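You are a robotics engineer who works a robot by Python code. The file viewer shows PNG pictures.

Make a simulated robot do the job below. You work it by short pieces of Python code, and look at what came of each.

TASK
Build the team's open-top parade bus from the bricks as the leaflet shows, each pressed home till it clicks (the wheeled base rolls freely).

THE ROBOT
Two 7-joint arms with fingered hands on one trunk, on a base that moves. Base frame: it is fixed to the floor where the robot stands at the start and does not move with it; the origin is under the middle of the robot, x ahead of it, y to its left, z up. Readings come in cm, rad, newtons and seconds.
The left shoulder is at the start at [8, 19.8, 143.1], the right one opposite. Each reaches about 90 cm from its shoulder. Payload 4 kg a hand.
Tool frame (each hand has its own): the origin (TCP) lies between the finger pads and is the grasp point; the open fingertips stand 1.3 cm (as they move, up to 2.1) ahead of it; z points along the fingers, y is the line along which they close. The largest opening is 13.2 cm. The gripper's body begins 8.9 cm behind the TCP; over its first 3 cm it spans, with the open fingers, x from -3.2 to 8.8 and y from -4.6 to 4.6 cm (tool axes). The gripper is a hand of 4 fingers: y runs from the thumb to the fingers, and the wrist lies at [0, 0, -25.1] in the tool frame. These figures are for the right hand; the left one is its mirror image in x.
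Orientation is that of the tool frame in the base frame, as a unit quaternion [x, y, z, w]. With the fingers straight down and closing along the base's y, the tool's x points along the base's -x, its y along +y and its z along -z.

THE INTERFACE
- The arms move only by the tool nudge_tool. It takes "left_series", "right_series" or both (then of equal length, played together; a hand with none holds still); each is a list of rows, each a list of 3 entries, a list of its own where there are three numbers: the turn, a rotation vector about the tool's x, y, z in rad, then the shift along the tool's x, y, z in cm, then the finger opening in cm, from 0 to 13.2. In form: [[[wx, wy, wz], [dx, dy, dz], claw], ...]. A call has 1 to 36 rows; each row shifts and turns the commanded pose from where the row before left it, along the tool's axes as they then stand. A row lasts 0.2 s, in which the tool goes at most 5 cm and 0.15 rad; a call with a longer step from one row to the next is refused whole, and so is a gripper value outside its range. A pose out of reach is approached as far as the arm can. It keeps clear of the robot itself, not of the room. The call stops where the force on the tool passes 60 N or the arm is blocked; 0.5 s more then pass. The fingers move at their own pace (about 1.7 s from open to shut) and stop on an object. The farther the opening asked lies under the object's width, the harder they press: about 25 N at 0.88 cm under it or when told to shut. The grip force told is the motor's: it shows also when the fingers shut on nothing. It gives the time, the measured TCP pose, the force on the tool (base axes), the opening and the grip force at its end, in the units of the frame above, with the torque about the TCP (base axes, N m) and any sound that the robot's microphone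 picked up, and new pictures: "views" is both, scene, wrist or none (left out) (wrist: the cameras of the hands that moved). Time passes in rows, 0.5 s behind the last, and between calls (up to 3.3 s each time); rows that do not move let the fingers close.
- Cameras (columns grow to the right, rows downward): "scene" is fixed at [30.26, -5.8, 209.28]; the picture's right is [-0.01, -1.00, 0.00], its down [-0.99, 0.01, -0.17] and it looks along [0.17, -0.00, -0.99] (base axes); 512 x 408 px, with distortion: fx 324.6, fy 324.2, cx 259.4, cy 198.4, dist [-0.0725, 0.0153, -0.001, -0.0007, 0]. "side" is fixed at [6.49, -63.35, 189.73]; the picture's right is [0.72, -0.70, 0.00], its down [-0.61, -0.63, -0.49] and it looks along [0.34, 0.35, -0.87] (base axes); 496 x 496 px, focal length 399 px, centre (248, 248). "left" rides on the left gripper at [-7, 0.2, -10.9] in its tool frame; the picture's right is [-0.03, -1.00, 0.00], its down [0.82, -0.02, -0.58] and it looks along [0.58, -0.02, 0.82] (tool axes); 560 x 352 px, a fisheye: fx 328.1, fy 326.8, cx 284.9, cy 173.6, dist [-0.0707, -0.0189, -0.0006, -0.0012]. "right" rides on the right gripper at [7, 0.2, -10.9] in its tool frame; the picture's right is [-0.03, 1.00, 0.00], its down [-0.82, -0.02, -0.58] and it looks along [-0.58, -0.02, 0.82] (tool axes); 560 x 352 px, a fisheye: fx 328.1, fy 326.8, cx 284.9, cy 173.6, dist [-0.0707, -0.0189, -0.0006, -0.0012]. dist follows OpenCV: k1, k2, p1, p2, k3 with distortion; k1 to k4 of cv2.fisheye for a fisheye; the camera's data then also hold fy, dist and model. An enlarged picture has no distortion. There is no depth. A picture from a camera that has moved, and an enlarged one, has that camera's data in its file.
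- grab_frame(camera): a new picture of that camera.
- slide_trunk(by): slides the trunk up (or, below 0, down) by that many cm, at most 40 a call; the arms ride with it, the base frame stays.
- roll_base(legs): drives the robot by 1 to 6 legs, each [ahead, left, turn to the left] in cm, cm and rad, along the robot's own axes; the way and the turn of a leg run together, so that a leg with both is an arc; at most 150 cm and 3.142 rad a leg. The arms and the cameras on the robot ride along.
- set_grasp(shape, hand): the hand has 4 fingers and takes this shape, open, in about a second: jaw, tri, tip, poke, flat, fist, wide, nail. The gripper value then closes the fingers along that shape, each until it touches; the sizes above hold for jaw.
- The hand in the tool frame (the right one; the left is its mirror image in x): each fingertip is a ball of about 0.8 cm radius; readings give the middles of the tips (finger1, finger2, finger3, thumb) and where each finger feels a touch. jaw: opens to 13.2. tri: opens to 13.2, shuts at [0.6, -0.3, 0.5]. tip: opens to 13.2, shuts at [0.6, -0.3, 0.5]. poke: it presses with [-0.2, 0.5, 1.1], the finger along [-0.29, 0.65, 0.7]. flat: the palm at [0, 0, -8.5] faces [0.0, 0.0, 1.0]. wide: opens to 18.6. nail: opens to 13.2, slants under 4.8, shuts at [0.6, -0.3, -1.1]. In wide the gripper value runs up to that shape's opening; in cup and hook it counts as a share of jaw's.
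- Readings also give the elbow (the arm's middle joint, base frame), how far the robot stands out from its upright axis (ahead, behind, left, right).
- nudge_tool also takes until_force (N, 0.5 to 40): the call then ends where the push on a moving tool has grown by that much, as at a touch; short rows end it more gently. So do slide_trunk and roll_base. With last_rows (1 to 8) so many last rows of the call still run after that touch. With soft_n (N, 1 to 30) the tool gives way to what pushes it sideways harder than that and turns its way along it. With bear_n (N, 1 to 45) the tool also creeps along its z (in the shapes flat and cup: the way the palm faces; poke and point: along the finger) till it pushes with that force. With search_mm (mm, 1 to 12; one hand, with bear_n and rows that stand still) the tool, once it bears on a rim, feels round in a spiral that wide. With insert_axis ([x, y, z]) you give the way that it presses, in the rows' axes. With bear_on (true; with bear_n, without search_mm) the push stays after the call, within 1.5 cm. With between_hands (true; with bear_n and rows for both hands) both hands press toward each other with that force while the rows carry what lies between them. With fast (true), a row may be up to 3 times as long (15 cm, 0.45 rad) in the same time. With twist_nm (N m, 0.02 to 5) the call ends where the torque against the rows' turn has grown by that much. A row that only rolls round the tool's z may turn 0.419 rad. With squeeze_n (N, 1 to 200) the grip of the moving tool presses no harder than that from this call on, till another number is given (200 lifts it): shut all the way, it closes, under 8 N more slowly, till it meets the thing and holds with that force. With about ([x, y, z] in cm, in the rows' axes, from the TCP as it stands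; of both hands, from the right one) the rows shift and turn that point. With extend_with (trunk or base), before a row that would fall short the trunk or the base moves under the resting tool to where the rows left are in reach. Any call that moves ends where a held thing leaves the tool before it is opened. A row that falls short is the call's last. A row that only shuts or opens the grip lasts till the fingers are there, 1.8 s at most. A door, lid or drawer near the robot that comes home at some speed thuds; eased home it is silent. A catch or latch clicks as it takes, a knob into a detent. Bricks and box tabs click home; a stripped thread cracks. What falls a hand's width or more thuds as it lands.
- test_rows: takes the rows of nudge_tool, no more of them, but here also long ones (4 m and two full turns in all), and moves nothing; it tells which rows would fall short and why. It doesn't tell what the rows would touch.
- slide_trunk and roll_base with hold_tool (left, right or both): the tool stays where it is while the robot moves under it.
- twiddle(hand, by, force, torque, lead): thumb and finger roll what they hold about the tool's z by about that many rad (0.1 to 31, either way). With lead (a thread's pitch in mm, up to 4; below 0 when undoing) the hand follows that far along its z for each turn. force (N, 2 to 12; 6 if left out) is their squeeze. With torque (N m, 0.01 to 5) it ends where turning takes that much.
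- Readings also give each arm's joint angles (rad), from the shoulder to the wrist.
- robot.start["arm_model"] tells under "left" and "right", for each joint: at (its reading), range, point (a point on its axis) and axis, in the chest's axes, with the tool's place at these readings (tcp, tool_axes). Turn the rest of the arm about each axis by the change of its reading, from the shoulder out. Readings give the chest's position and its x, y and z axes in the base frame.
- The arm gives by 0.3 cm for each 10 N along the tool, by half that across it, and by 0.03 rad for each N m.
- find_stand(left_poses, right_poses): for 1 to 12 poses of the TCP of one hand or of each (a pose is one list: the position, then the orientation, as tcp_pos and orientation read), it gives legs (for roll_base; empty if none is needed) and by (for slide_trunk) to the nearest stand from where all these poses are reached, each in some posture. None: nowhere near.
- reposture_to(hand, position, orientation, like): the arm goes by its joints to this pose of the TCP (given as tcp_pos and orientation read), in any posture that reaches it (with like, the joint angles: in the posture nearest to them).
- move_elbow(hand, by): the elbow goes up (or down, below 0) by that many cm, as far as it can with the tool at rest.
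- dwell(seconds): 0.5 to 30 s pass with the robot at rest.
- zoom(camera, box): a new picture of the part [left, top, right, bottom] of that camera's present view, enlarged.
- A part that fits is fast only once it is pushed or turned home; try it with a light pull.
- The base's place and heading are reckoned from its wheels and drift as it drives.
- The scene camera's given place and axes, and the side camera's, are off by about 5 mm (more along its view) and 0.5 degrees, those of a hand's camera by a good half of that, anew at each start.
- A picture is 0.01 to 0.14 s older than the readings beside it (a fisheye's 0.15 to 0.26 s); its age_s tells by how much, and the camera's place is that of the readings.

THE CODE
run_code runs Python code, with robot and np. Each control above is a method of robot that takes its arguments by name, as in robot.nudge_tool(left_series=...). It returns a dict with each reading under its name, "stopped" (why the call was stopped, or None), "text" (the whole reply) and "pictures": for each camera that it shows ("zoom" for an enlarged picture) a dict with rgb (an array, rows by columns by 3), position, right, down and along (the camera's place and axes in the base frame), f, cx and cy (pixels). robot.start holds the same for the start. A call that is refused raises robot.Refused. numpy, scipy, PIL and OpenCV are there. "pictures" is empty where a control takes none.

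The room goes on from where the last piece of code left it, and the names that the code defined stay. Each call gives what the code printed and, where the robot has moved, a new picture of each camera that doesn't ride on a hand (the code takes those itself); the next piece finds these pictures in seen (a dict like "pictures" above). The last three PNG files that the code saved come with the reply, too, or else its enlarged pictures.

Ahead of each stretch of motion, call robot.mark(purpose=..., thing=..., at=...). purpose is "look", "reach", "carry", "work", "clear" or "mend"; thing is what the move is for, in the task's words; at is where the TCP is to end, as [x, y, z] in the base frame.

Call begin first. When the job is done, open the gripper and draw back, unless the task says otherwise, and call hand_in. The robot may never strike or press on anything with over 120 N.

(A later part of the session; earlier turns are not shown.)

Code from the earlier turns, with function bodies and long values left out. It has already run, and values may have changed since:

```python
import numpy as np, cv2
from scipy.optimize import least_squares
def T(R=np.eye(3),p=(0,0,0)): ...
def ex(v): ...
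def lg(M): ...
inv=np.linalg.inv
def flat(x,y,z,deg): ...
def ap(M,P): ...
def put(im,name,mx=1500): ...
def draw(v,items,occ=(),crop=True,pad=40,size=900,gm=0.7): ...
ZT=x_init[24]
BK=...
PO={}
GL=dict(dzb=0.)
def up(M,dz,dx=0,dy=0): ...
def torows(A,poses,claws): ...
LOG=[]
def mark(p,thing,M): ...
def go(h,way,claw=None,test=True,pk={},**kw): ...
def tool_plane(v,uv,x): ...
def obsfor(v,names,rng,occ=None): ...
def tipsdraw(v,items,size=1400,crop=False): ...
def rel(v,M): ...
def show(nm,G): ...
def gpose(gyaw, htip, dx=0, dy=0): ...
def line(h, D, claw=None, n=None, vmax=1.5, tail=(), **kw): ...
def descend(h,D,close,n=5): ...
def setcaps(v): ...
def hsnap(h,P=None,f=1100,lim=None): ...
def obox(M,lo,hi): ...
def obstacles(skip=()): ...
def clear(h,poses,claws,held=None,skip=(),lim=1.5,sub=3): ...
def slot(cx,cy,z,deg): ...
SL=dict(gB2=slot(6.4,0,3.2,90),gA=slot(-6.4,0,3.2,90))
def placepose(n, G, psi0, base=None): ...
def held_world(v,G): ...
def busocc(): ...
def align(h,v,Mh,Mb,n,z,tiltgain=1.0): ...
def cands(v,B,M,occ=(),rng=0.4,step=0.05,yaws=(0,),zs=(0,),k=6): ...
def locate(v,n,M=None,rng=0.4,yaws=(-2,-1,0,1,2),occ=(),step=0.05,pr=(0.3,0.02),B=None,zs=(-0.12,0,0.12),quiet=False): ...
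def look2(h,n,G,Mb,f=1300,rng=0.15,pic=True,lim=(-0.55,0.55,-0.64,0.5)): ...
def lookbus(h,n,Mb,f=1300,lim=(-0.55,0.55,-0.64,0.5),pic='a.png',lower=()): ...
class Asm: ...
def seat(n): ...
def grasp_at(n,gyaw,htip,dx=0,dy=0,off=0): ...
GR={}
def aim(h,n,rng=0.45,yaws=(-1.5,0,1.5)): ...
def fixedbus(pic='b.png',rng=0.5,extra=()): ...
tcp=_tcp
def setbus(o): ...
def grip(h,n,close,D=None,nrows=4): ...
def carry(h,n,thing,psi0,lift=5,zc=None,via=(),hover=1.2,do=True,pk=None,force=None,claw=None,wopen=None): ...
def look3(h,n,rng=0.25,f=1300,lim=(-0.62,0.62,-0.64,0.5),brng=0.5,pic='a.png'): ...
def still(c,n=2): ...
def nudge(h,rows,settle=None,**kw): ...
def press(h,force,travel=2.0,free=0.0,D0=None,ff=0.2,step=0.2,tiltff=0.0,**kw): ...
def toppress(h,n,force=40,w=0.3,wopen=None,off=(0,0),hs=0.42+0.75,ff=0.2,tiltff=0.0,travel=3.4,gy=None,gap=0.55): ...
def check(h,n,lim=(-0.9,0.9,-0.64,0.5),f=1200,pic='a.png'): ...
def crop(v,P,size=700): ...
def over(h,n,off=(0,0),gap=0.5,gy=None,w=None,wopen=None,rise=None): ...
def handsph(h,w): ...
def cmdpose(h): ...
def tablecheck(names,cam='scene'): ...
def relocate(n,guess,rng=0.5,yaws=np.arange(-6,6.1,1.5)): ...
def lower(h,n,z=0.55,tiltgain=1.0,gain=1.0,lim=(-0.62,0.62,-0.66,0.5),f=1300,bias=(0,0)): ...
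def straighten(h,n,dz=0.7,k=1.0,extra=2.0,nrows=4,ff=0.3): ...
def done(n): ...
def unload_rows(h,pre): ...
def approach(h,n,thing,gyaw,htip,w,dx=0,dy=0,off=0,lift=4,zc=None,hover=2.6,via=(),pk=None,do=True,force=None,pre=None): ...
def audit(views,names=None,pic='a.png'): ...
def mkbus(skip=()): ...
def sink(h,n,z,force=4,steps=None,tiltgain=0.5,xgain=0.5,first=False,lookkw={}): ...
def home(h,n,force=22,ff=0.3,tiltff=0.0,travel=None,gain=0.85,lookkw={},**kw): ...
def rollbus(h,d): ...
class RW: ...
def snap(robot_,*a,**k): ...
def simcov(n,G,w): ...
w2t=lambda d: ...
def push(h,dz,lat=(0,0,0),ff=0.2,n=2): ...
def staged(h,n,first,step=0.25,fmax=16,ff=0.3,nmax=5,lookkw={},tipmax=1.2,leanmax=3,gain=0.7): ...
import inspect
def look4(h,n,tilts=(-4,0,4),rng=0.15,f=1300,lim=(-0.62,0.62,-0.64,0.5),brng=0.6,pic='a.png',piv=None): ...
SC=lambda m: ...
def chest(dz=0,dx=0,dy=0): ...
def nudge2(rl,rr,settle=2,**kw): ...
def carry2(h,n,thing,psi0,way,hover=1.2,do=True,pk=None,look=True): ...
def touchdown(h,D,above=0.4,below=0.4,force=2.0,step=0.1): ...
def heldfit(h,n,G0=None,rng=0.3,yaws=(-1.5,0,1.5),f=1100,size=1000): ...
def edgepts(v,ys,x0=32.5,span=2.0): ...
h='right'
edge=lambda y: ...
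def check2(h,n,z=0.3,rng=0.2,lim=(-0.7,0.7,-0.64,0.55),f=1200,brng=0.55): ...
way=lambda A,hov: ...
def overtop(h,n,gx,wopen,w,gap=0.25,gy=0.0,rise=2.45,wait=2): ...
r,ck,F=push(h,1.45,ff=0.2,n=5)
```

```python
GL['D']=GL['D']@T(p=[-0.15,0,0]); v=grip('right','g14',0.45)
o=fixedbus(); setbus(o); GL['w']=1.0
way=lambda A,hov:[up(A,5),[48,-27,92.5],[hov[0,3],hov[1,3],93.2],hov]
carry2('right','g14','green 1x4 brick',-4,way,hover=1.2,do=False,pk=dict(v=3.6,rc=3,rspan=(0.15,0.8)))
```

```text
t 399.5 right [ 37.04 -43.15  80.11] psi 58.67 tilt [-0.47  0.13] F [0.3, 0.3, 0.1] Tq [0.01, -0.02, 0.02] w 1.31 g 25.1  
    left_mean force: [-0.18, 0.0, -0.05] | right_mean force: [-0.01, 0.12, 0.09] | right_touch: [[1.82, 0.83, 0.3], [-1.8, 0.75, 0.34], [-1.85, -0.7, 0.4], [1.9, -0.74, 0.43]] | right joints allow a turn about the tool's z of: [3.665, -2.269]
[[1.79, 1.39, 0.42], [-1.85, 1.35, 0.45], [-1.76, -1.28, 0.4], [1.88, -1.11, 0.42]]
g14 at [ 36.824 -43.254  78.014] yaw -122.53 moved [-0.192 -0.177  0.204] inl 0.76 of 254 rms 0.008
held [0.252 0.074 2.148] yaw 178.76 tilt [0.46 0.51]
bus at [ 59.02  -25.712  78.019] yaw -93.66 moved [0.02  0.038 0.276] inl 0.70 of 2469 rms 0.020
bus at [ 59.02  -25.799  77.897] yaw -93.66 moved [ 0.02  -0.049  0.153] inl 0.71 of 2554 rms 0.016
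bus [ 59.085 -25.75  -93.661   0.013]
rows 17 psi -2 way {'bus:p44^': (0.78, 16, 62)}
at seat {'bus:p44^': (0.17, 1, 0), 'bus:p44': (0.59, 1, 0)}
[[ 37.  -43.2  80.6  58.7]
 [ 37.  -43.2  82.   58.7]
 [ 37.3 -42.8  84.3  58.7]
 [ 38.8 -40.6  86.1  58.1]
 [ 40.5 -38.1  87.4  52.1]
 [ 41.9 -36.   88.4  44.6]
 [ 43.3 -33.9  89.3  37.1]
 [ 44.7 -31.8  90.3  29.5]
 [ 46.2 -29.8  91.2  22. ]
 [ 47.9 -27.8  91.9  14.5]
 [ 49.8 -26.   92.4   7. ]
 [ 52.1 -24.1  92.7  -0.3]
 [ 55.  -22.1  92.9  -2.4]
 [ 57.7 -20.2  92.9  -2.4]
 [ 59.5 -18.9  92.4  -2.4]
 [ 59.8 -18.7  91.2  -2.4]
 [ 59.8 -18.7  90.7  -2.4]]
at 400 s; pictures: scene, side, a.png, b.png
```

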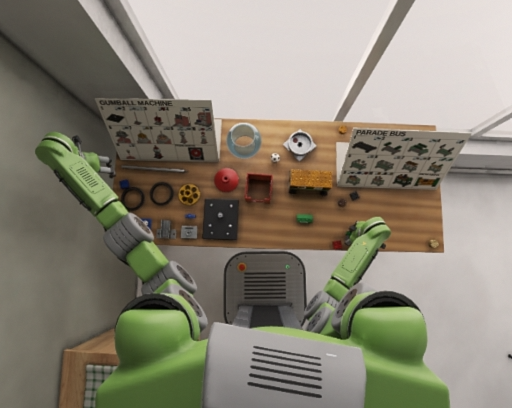

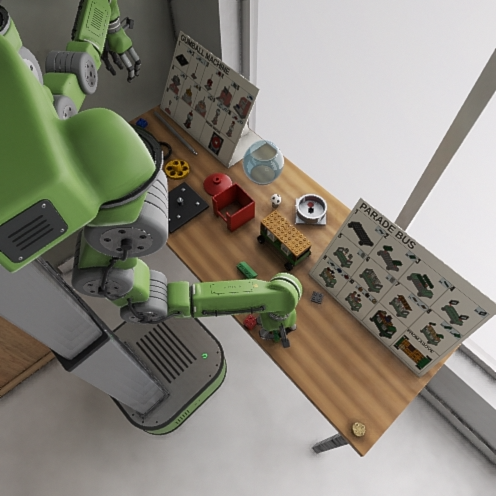

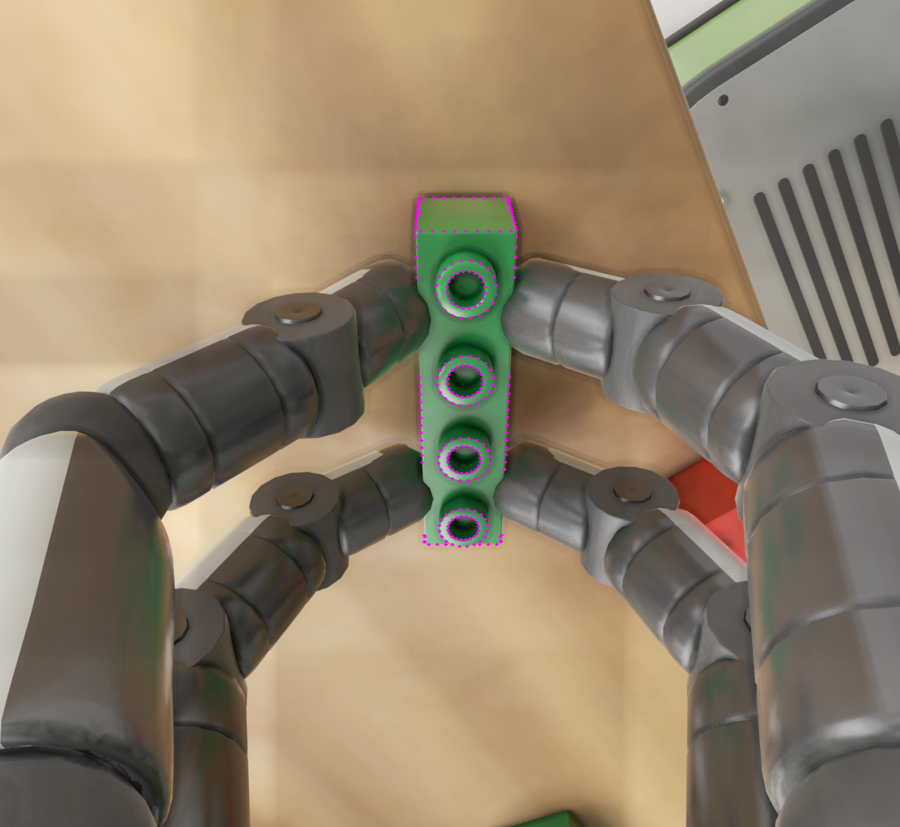

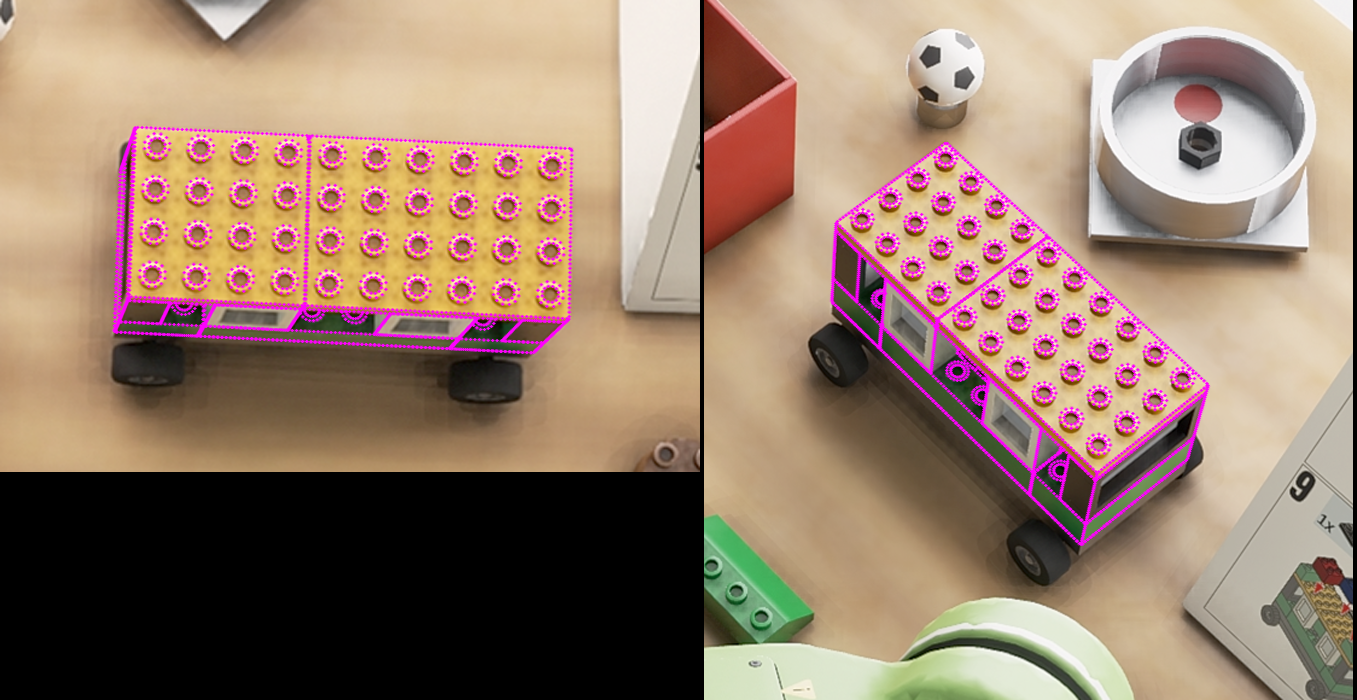

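```python
r=carry2('right','g14','green 1x4 brick',-4,way,hover=1.15,pk=dict(v=3.6,rc=3,rspan=(0.15,0.8)))
assert not r['stopped']
_=look3('right','g14',rng=0.2,brng=0.5,lim=(-0.75,0.62,-0.6,0.55),f=1200)
```

```text
rows 17 psi -2 way {'bus:p44^': (0.73, 16, 62)}
at seat {'bus:p44^': (0.17, 1, 0), 'bus:p44': (0.59, 1, 0)}
t 403.4 right [ 59.8  -18.69  90.4 ] psi -2.40 tilt [-0.44  0.7 ] F [0.0, -1.1, 0.7] Tq [0.0, 0.0, 0.01] w 1.3 g 24.8  
    left_mean force: [-0.27, -0.53, -0.18] | right_mean force: [0.39, -0.11, -0.48] | right_touch: [[1.88, 0.93, 0.48], [-1.83, 0.8, 0.33], [-1.87, -0.75, 0.35], [1.84, -0.74, 0.42]] | right joints allow a turn about the tool's z of: [1.92, -4.189]
[[1.81, 1.23, 0.46], [-1.85, 1.35, 0.45], [-1.76, -1.28, 0.4], [1.75, -1.05, 0.49]] None
g14 at [ 59.536 -18.546  88.256] yaw 176.47 moved [ 0.019 -0.023  0.002] inl 0.76 of 253 rms 0.007
bus at [ 59.035 -25.744  77.768] yaw -93.54 moved [-0.049  0.006  0.024] inl 0.67 of 1115 rms 0.007
held [0.232 0.052 2.145] yaw 179.01 tilt [0.87 0.58]
>>> in slot frame [-0.062 -0.003  0.895] [ 0.42 -0.21  0.01]  bus tilt [ 0.04 -0.06]
at 403 s; pictures: scene, side, a.png
```

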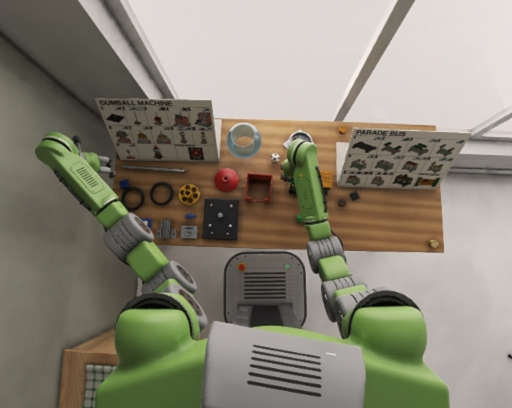

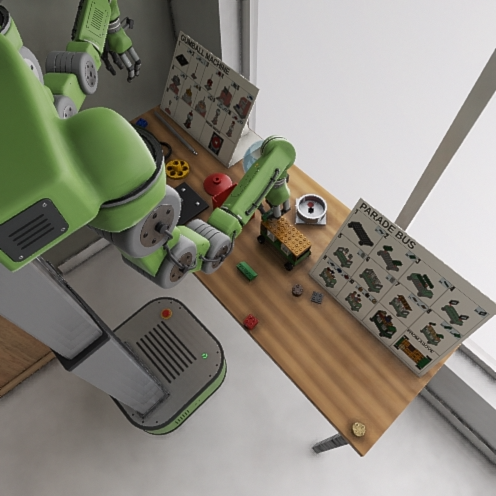

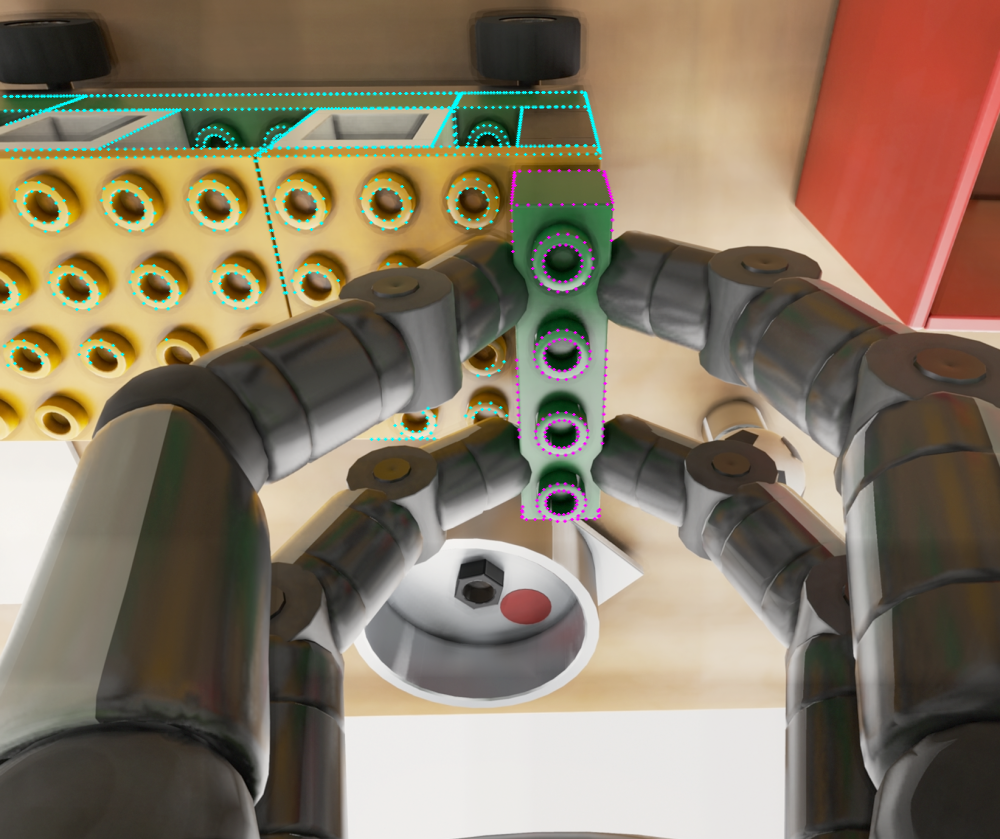

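```python
LK2=dict(lim=(-0.75,0.62,-0.6,0.55),f=1200)
staged('right','g14',1.25,step=0.25,fmax=14.5,nmax=3,ff=0.2,gain=0.8,lookkw=LK2)
```

```text
t 405.5 right [ 59.63 -18.39  89.91] psi -2.63 tilt [-0.56  0.36] F [-2.9, -0.3, 12.2] Tq [-0.02, 0.04, -0.04] w 1.34 g 24.6  
    left_mean force: [-0.06, 0.01, 0.14] | right_mean force: [-1.95, -0.04, 10.93] | right_touch: [[1.79, 0.91, 0.42], [-1.86, 0.77, 0.43], [-1.81, -0.8, 0.37], [1.84, -0.68, 0.45]] | right joints allow a turn about the tool's z of: [1.92, -4.189]
g14 at [ 59.357 -18.501  87.71 ] yaw 176.52 moved [-0.019  0.006  0.059] inl 0.76 of 256 rms 0.008
bus at [ 58.904 -25.691  77.83 ] yaw -93.51 moved [-0.181  0.059  0.087] inl 0.65 of 1055 rms 0.008
held [0.252 0.058 2.086] yaw 179.14 tilt [0.65 0.3 ]
>>> in slot frame [-0.006 -0.005  0.279] [ 0.08 -0.11  0.02]  bus tilt [-0.04  0.  ]
t 406.3 right [ 59.73 -18.63  89.41] psi -2.63 tilt [-0.56  0.36] F [-1.2, 0.5, 10.7] Tq [0.0, 0.04, -0.02] w 1.35 g 25.0  
    left_mean force: [-0.24, 0.16, 0.44] | right_mean force: [-1.34, -0.06, 10.84] | right_touch: [[1.8, 0.93, 0.44], [-1.8, 0.81, 0.48], [-1.83, -0.73, 0.34], [1.8, -0.69, 0.4]] | right joints allow a turn about the tool's z of: [1.92, -4.189] | heard: click
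g14 at [ 59.27  -18.568  87.334] yaw 176.56 moved [-0.006 -0.003  0.01 ] inl 0.76 of 257 rms 0.008
bus at [ 58.834 -25.76   77.713] yaw -93.50 moved [-0.251 -0.009 -0.031] inl 0.65 of 1018 rms 0.008
held [0.258 0.055 2.076] yaw 179.17 tilt [0.69 0.32]
>>> in slot frame [ 0.006 -0.005  0.021] [ 0.1  -0.17  0.06]  bus tilt [-0.01  0.  ]
CLICK
at 406 s; pictures: scene, side, a.png
```

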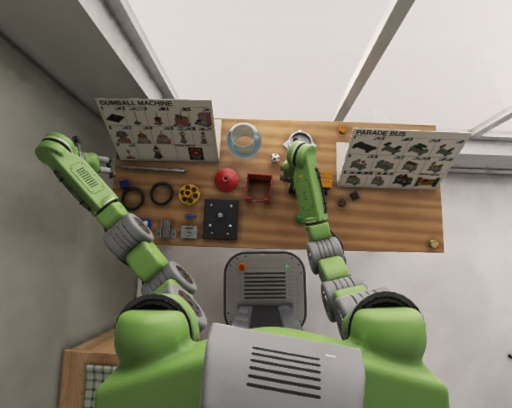

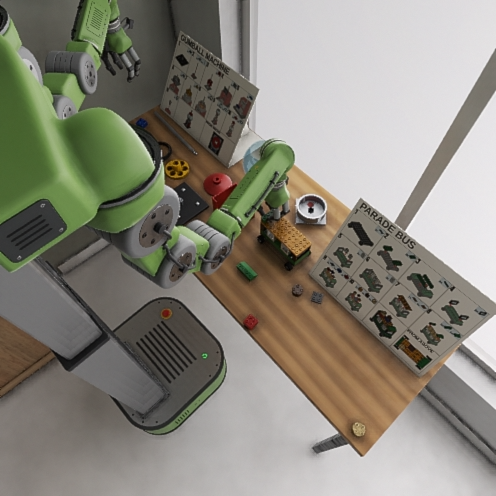

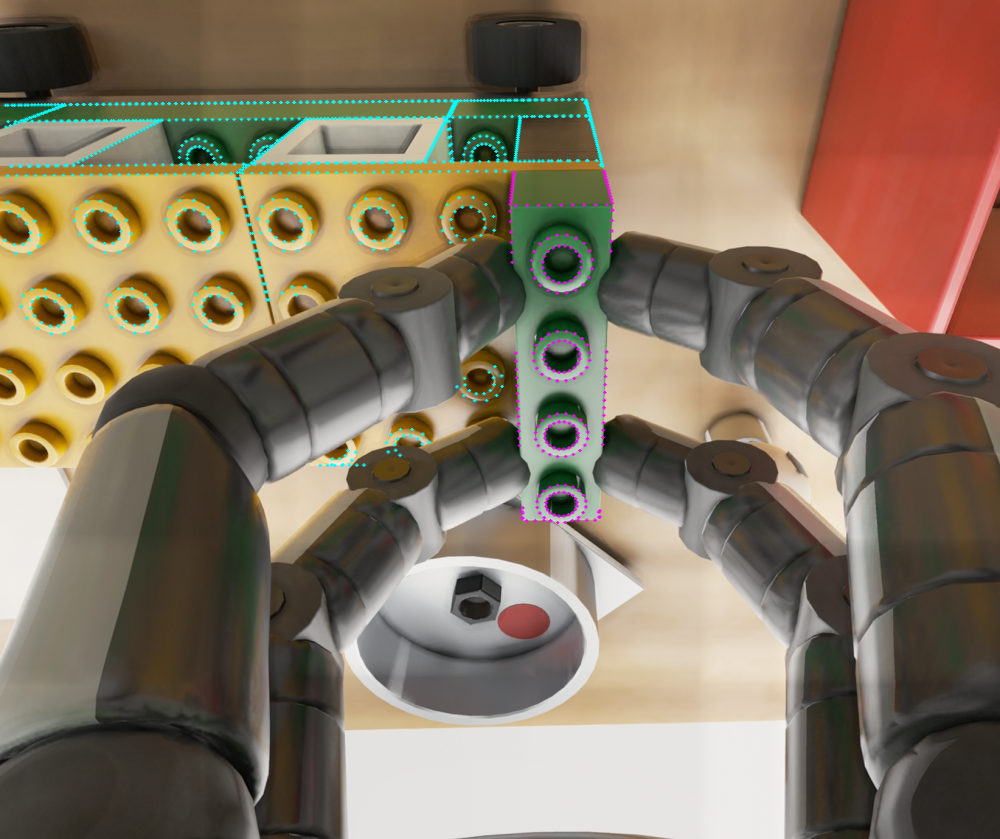

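```python
done('g14')
def release(h,w,wait=2):
    mark('clear',GL['thing'],tcp(h)); r=nudge(h,unload_rows(h,w)+still(w,wait),settle=0); print(r[h+'_fingertips']); assert not r['stopped']
GL['thing']='green 1x4 brick'; release(h,2.4,wait=1)
D=approach('right','slope','green slope',90,1.4,7.5,dy=0.1,off=-1.8,lift=4.2,zc=86,via=[[50,-21.5,93]],pk=dict(rc=2.2,cspan=(0.3,0.7)))
```

```text
t 408.0 right [ 59.69 -18.76  89.42] psi -2.52 tilt [-0.56  0.7 ] F [0.5, 0.0, 1.0] Tq [-0.01, 0.0, 0.01] w 2.25 g 0.1  
    left_mean force: [-0.24, -0.13, 0.0] | right_mean force: [0.26, -0.37, 0.37] | right joints allow a turn about the tool's z of: [1.92, -4.189]
[[1.77, 1.74, 0.33], [-1.78, 1.71, 0.34], [-1.77, -1.84, 0.39], [1.91, -1.71, 0.51]]
rows 11 psi -3 way {'bus:g14': (0.23, 0, 33), 'bus:p44^': (0.51, 0, 0), 'bus:g14^': (0.54, 0, 33), 'bus:p44': (0.93, 0, 0)}
at grasp {}
t 411.0 right [ 46.4  -23.67  82.27] psi -3.09 tilt [-0.11  0.  ] F [-0.6, -0.3, -0.1] Tq [0.03, 0.02, 0.01] w 7.4 g 0.0  
    left_mean force: [-0.39, 0.18, -0.32] | right_mean force: [0.32, 0.01, -0.18] | right joints allow a turn about the tool's z of: [1.92, -4.189]
slope at [ 44.569 -23.803  77.847] yaw -92.82 moved [0.044 0.009 0.103] inl 0.65 of 386 rms 0.008
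brick [ 1.823 -0.24   4.385] yaw -89.82 tilt [ 2.97 -0.14]
to go [ 0.025 -0.229  2.389  0.002 -0.052 -0.003]
at 411 s; pictures: scene, side, a.png
```

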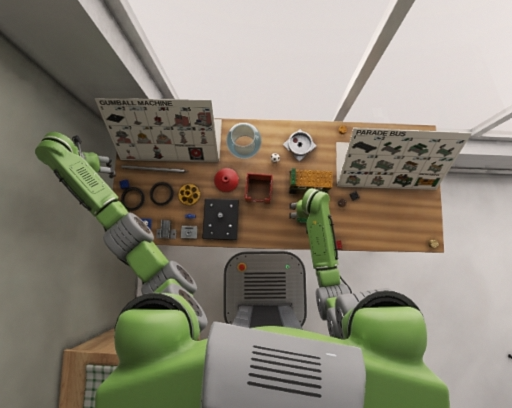

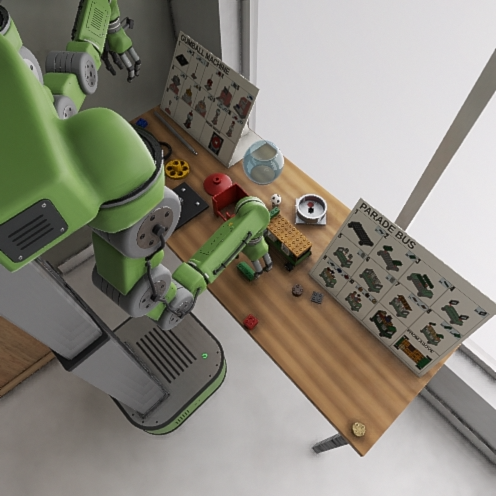

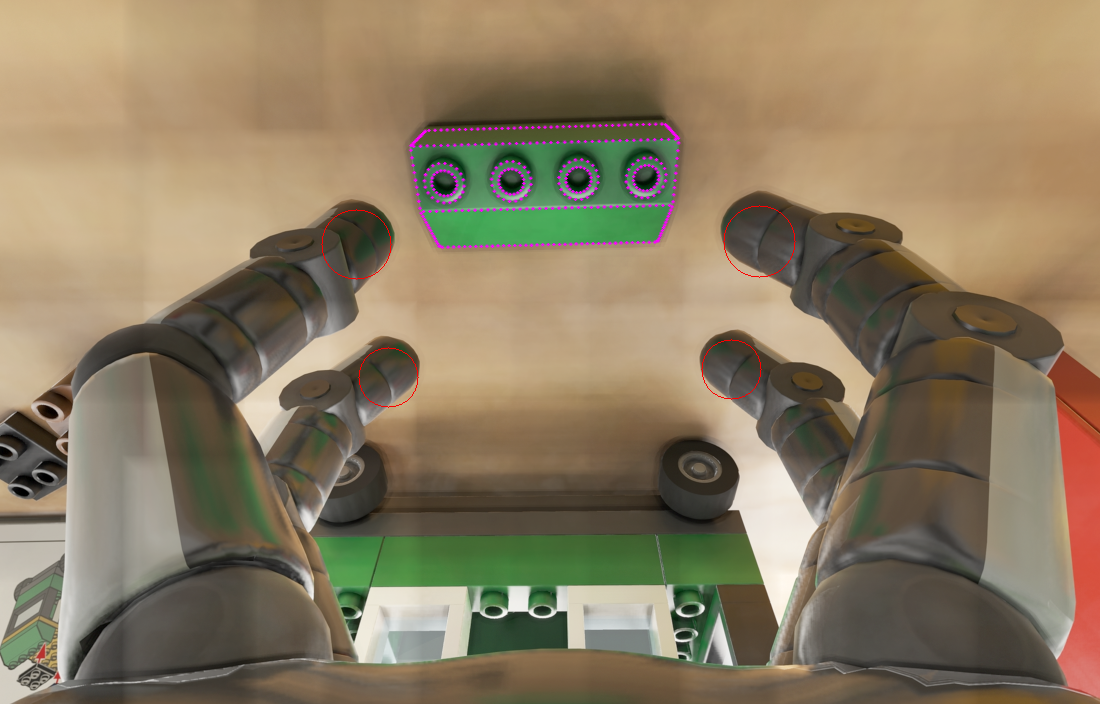

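```python
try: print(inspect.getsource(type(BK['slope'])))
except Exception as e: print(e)
B=BK['slope']; print({k:(v if np.isscalar(v) else getattr(v,'shape',None)) for k,v in B.__dict__.items()})
P=B.P[(np.abs(B.P[:,0])>B.a-0.03)&(B.P[:,0]>0)]; print(np.unique(P[:,1:].round(2),axis=0))
v=hsnap(h,f=2000,lim=(-0.33,0.33,-0.55,-0.05)); M,m=locate(v,'slope',flat(44.55,-23.8,ZT+0.1,-92.9),rng=0.2,yaws=(0,),pr=(0.3,0.001)); show('G',rel(v,M))
put(draw(v,[(B,M)],crop=False,size=1300),'a.png')
```

```text
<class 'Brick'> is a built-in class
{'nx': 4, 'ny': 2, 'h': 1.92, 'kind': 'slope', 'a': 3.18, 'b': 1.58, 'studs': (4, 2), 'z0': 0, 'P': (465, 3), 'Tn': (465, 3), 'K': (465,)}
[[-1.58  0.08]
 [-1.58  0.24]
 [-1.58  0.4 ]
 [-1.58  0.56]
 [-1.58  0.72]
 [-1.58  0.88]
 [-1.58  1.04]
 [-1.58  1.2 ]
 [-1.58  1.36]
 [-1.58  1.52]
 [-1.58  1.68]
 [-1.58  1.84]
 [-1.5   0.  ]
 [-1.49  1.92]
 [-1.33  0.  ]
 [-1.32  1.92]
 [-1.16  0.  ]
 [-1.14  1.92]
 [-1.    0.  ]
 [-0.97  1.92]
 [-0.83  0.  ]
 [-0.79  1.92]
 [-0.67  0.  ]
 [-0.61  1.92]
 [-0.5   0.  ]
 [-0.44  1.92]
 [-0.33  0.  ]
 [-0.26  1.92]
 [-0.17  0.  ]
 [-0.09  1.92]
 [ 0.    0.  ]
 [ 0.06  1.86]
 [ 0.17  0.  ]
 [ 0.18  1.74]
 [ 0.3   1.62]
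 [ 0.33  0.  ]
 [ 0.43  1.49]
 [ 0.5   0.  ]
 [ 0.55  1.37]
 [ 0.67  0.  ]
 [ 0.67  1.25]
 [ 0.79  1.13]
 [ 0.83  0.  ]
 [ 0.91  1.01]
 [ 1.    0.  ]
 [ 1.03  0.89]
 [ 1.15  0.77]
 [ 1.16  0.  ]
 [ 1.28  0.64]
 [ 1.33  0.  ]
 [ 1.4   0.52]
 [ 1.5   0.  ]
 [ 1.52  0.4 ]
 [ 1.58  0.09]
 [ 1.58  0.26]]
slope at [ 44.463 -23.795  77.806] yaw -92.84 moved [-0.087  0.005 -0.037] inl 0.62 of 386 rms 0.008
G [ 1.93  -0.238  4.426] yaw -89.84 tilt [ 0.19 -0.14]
at 411 s; pictures: a.png
```

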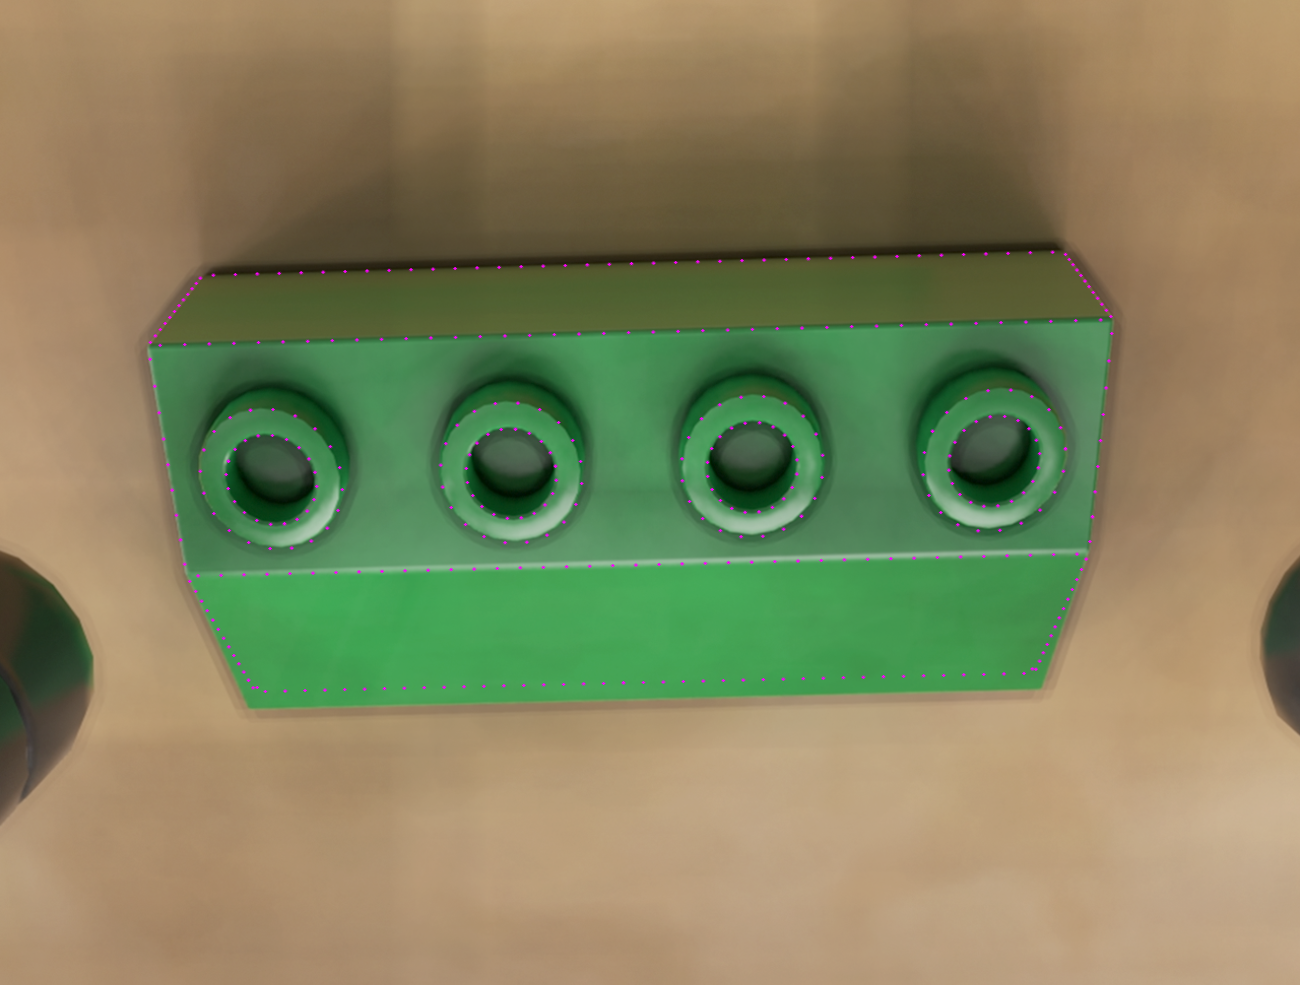

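```python
sc=1300/max(v.img.shape[:2]); 
def lipres(z):
    uv=v.proj(ap(M,np.array([[3.18,1.58,z[0]],[-3.18,1.58,z[0]]]))); uv=uv[0] if isinstance(uv,tuple) else uv
    uv=(uv+0.5)*sc-0.5; uv=uv[np.argsort(uv[:,0])]; return (uv-np.array([[247,709],[1043,689]])).ravel()
s=least_squares(lipres,[0.5]); print(s.x,s.fun)
lip=float(s.x[0]); P=B.P.copy(); Tn=B.Tn.copy()
onsl=(P[:,1]>0.01)&(np.abs(P[:,2]-(1.92-P[:,1]))<0.03); onlip=(np.abs(P[:,1]-1.58)<0.01)&(P[:,2]>0.01)&~onsl
P[onsl,2]=1.92-P[onsl,1]*(1.92-lip)/1.58; P[onlip,2]*=lip/0.34
side=onsl&(np.abs(Tn[:,0])<0.5); t=np.array([0,1.58,-(1.92-lip)]); Tn[side]=t/np.linalg.norm(t)
B.P=P; B.Tn=Tn
M,m=locate(v,'slope',M,rng=0.1,yaws=(0,),pr=(0.3,0.05)); G=rel(v,M); show('G',G)
put(draw(v,[(B,M)],crop=False,size=900),'a.png')
```

```text
[0.687] [ 0.818  0.054 -2.642  1.297]
slope at [ 44.465 -23.789  77.79 ] yaw -92.72 moved [ 0.002  0.006 -0.016] inl 0.75 of 386 rms 0.007
G [ 1.928 -0.232  4.442] yaw -89.72 tilt [0.11 0.05]
at 411 s; pictures: a.png
```

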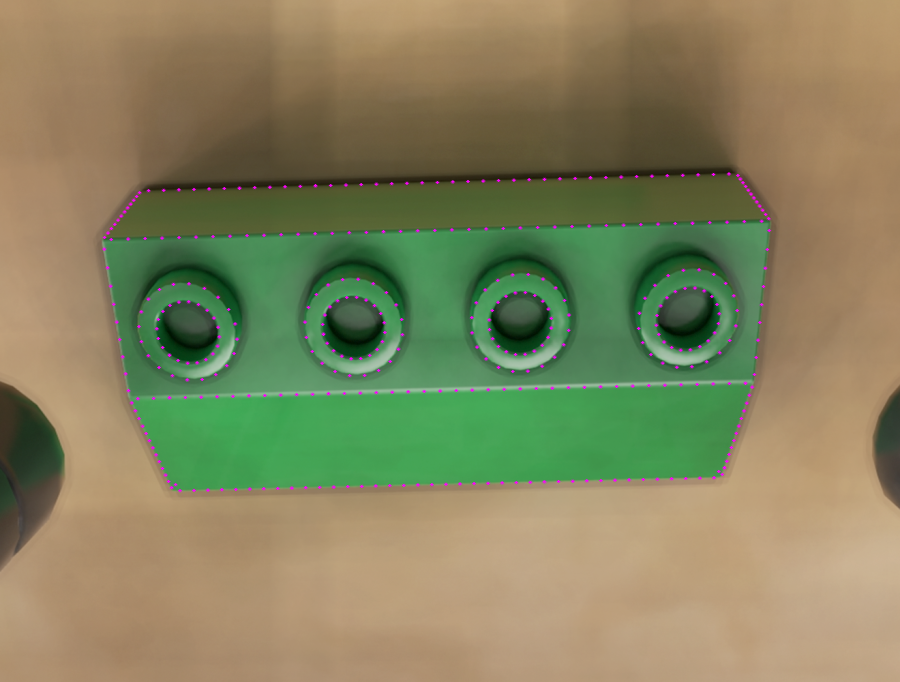

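```python
GR['slope']=gpose(90,1.45,0,0.15)@T(p=[-1.8,0,0]); d=lg(G@GR['slope']); print(d)
u=np.arange(1,5)/4; s=u*u*(3-2*u)
ps=[ex(np.r_[d[:2]*min(1,2*k),d[2]*k,d[3:]*min(1,2*k)]) for k in s]
r=nudge(h,torows(np.eye(4),ps,[7.5]*4)+[[[0,0,0],[0,0,0],c] for c in (6.9,6.3,5.7,5.0,4.2)],settle=2); print(r['right_fingertips'])
v,M=heldfit(h,'slope',inv(GR['slope']),rng=0.3)
o=fixedbus(); setbus(o); GL['w']=5.5
way=lambda A,hov:[up(A,11),[hov[0,3]-3,hov[1,3]+1.5,92.6],[hov[0,3],hov[1,3],92.3],hov]
carry2('right','slope','green slope',-93,way,hover=1.2,do=False,pk=dict(v=3.4,rc=3.5,rspan=(0.25,0.85)))
```

```text
[-0.018 -0.224  2.488 -0.001 -0.002 -0.005]
t 414.2 right [ 46.45 -23.98  79.73] psi -2.52 tilt [-0.01 -0.23] F [0.0, 0.4, -0.1] Tq [0.0, 0.0, 0.01] w 4.83 g 17.7  
    left_mean force: [-0.09, -0.01, -0.12] | right_mean force: [-0.12, -0.02, -0.16] | right_touch: [[1.74, 3.02, 0.45], -, -, [1.76, -3.15, 0.54]] | right joints allow a turn about the tool's z of: [1.745, -4.189]
[[1.75, 3.56, 0.47], [-1.81, 1.22, 0.01], [-1.85, -1.19, -0.04], [1.89, -3.88, 0.42]]
slope at [ 44.407 -23.942  77.828] yaw -92.83 moved [-0.053 -0.047  0.012] inl 0.72 of 359 rms 0.008
held [ 2.001 -0.05   1.937] yaw -90.37 tilt [-0.18  0.25]
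bus at [ 59.031 -25.837  77.995] yaw -93.56 moved [ 0.197 -0.077  0.251] inl 0.68 of 2707 rms 0.021
bus at [ 59.022 -25.922  77.911] yaw -93.58 moved [ 0.188 -0.163  0.167] inl 0.63 of 2711 rms 0.017
bus [ 59.092 -25.873 -93.593   0.013]
rows 19 psi -93 way {'bus:p46^': (0.78, 18, 62), 'leaflet': (1.54, 18, 14)}
at seat {'bus:p46^': (0.51, 1, 22), 'bus:p46': (0.63, 1, 22), 'bus:kB^': (0.98, 1, 22), 'leaflet': (0.99, 1, 14)}
[[ 46.4 -24.   80.2  -2.5]
 [ 46.4 -24.   81.7  -2.5]
 [ 46.4 -24.   84.1  -2.5]
 [ 46.5 -24.   87.3  -3.3]
 [ 46.9 -24.5  89.1 -10.8]
 [ 47.5 -25.   89.9 -18.4]
 [ 48.2 -25.6  90.5 -26. ]
 [ 48.9 -26.3  90.9 -33.5]
 [ 49.6 -27.   91.3 -41.1]
 [ 50.4 -27.7  91.5 -48.7]
 [ 51.1 -28.5  91.7 -56.3]
 [ 51.9 -29.2  91.8 -63.9]
 [ 52.7 -29.9  92.  -71.4]
 [ 53.5 -30.7  92.1 -79. ]
 [ 54.4 -31.4  92.3 -86.6]
 [ 56.1 -32.8  92.5 -93.2]
 [ 58.2 -34.   92.2 -93.2]
 [ 58.6 -34.3  91.  -93.2]
 [ 58.6 -34.3  90.5 -93.2]]
at 414 s; pictures: scene, side, a.png, b.png
```

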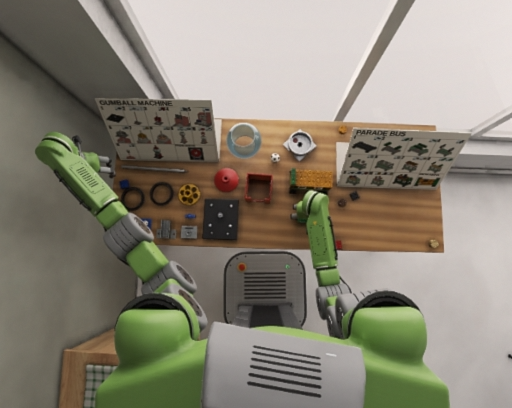

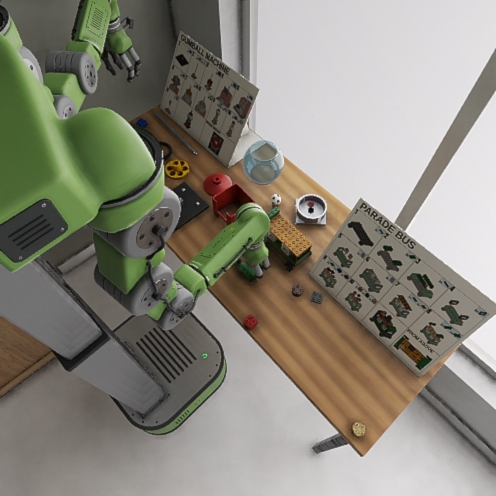

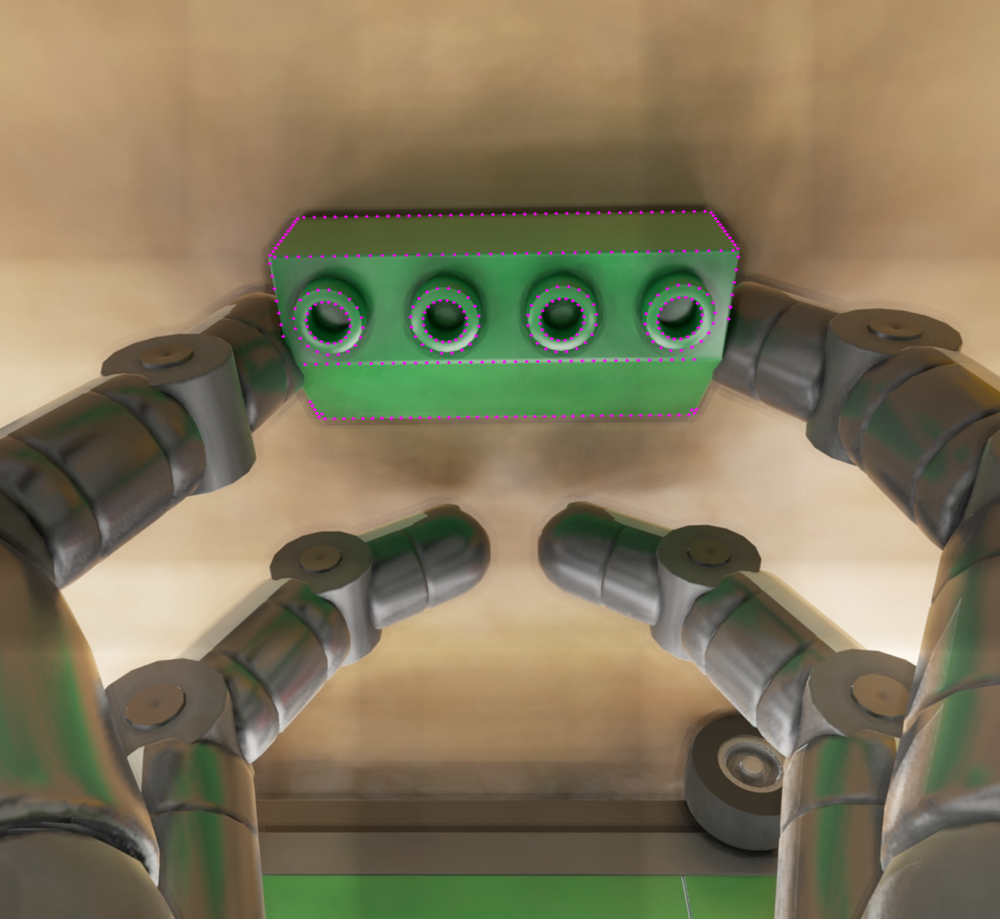

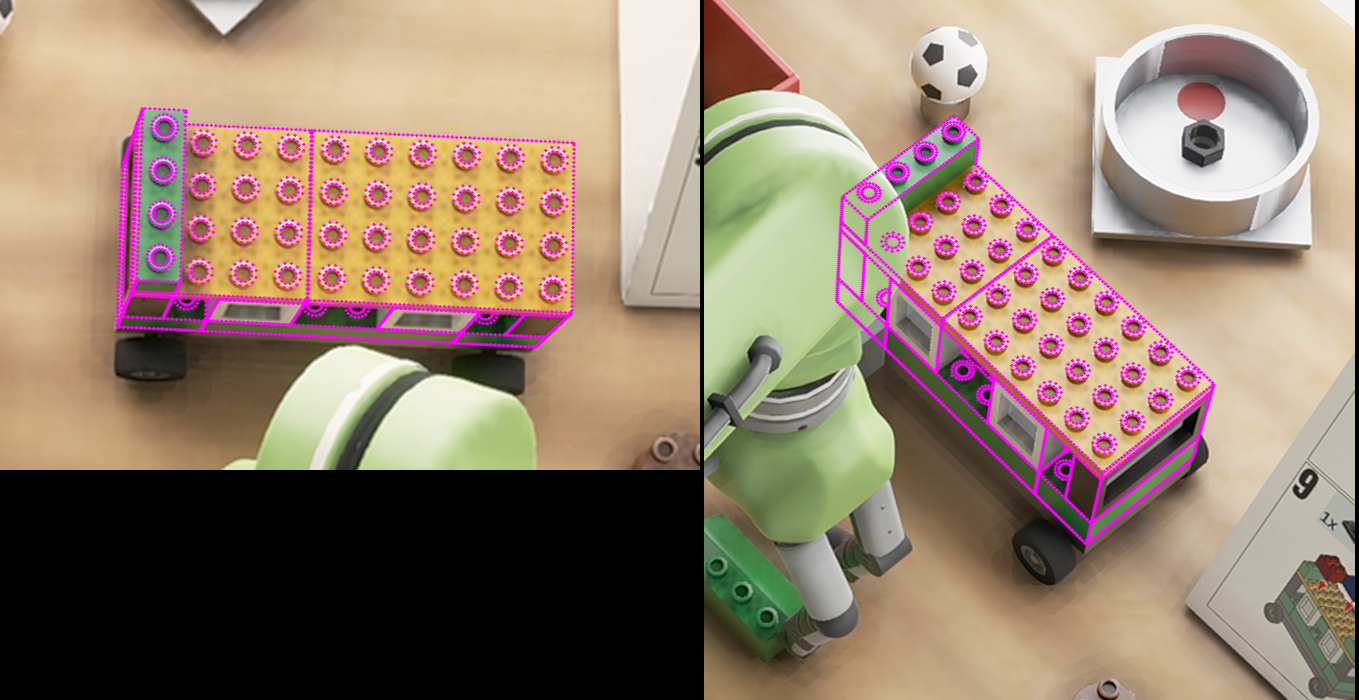

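```python
r=carry2('right','slope','green slope',-93,way,hover=1.2,pk=dict(v=3.4,rc=3.5,rspan=(0.25,0.85)))
assert not r['stopped']
LK3=dict(lim=(-0.62,0.62,-0.66,0.45),f=1300)
_=look3('right','slope',rng=0.2,brng=0.6,**LK3)
```

```text
rows 19 psi -93 way {'bus:p46^': (0.78, 18, 62), 'leaflet': (1.54, 18, 14)}
at seat {'bus:p46^': (0.51, 1, 22), 'bus:p46': (0.63, 1, 22), 'bus:kB^': (0.98, 1, 22), 'leaflet': (0.99, 1, 14)}
t 418.7 right [ 58.72 -34.21  90.56] psi -93.32 tilt [ 0.32 -0.17] F [0.1, 0.0, 0.2] Tq [0.0, -0.01, 0.02] w 4.8 g 16.4  
    left_mean force: [-0.12, 0.37, 0.23] | right_mean force: [0.29, 0.0, 0.05] | right_touch: [[1.78, 3.11, 0.52], -, -, [1.77, -3.24, 0.5]] | right joints allow a turn about the tool's z of: [0.698, -5.411]
[[1.75, 3.56, 0.47], [-1.84, 1.12, -0.12], [-1.82, -1.07, -0.02], [1.86, -3.74, 0.57]] None
slope at [ 58.755 -32.304  88.689] yaw 176.20 moved [ 0.005 -0.004 -0.014] inl 0.72 of 358 rms 0.007
bus at [ 59.04  -25.701  77.914] yaw -93.49 moved [-0.052  0.172  0.17 ] inl 0.74 of 219 rms 0.009
held [ 1.997 -0.044  1.951] yaw -90.52 tilt [ 0.11 -0.09]
>>> in slot frame [0.026 0.134 1.221] [ 0.73  0.33 -0.31]  bus tilt [-0.76  0.39]
at 419 s; pictures: scene, side, a.png
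```

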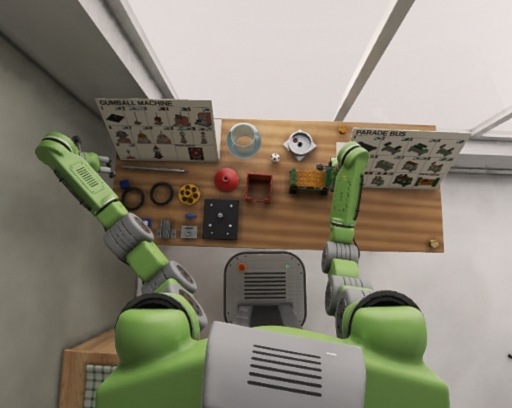

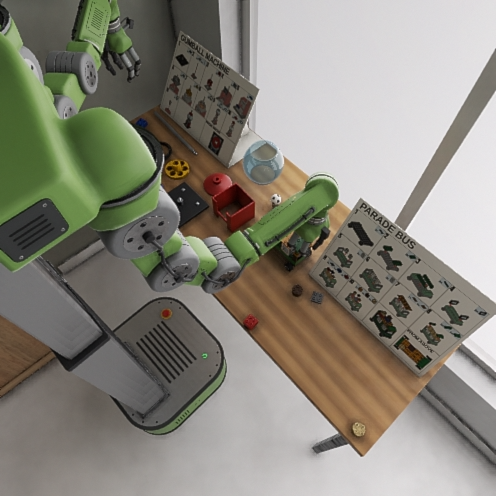

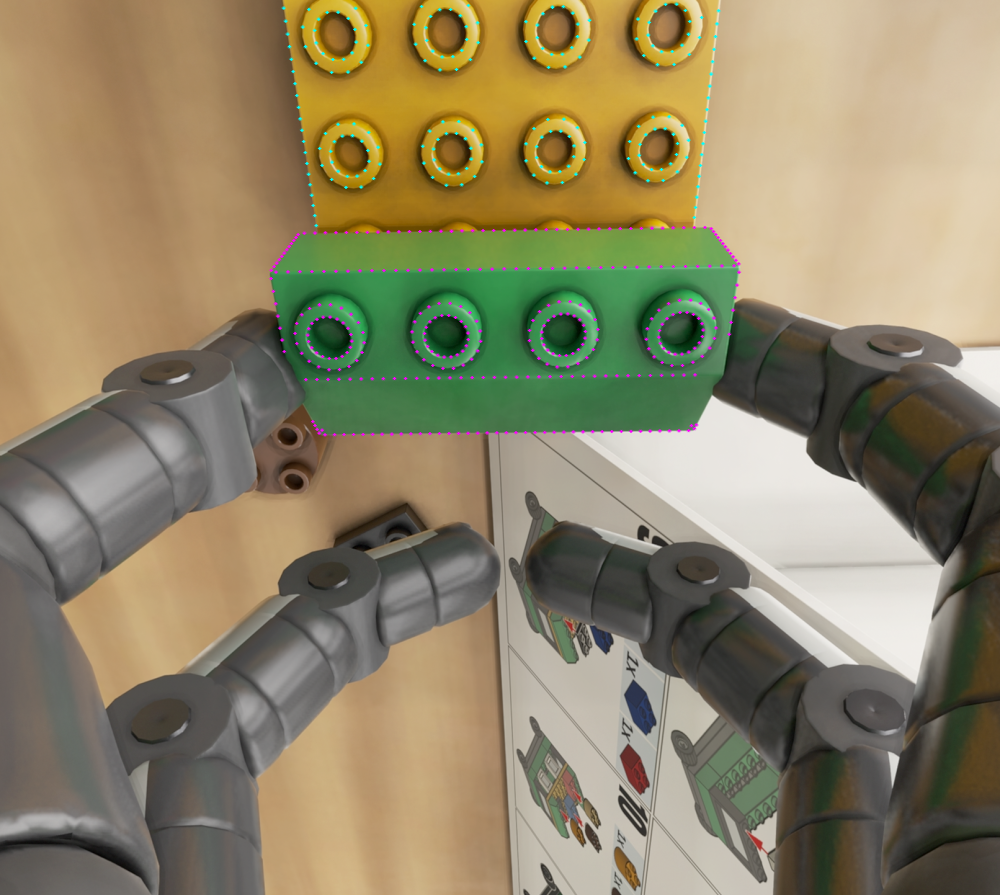

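```python
_=lower('right','slope',z=0.55,gain=0.85,tiltgain=0.3,**LK3)
```

```text
move [ 0.112  0.03   0.678  0.002  0.004 -0.005]
t 419.7 right [ 58.7  -34.08  89.8 ] psi -93.24 tilt [ 0.24 -0.25] F [-0.3, -0.6, 1.0] Tq [-0.03, -0.02, 0.02] w 4.82 g 16.7  
    left_mean force: [-0.14, 0.18, -0.15] | right_mean force: [0.15, 0.33, 0.11] | right_touch: [[1.69, 3.09, 0.54], -, -, [1.82, -3.12, 0.48]] | right joints allow a turn about the tool's z of: [0.698, -5.411]
slope at [ 58.549 -32.277  88.056] yaw 176.22 moved [-0.001 -0.    -0.001] inl 0.73 of 358 rms 0.007
bus at [ 58.847 -25.688  77.918] yaw -93.52 moved [-0.246  0.185  0.174] inl 0.75 of 223 rms 0.009
held [ 1.997 -0.045  1.952] yaw -90.52 tilt [ 0.11 -0.11]
>>> in slot frame [0.02  0.09  0.606] [ 0.9   0.24 -0.27]  bus tilt [-0.72  0.59]
at 420 s; pictures: scene, side, a.png
```

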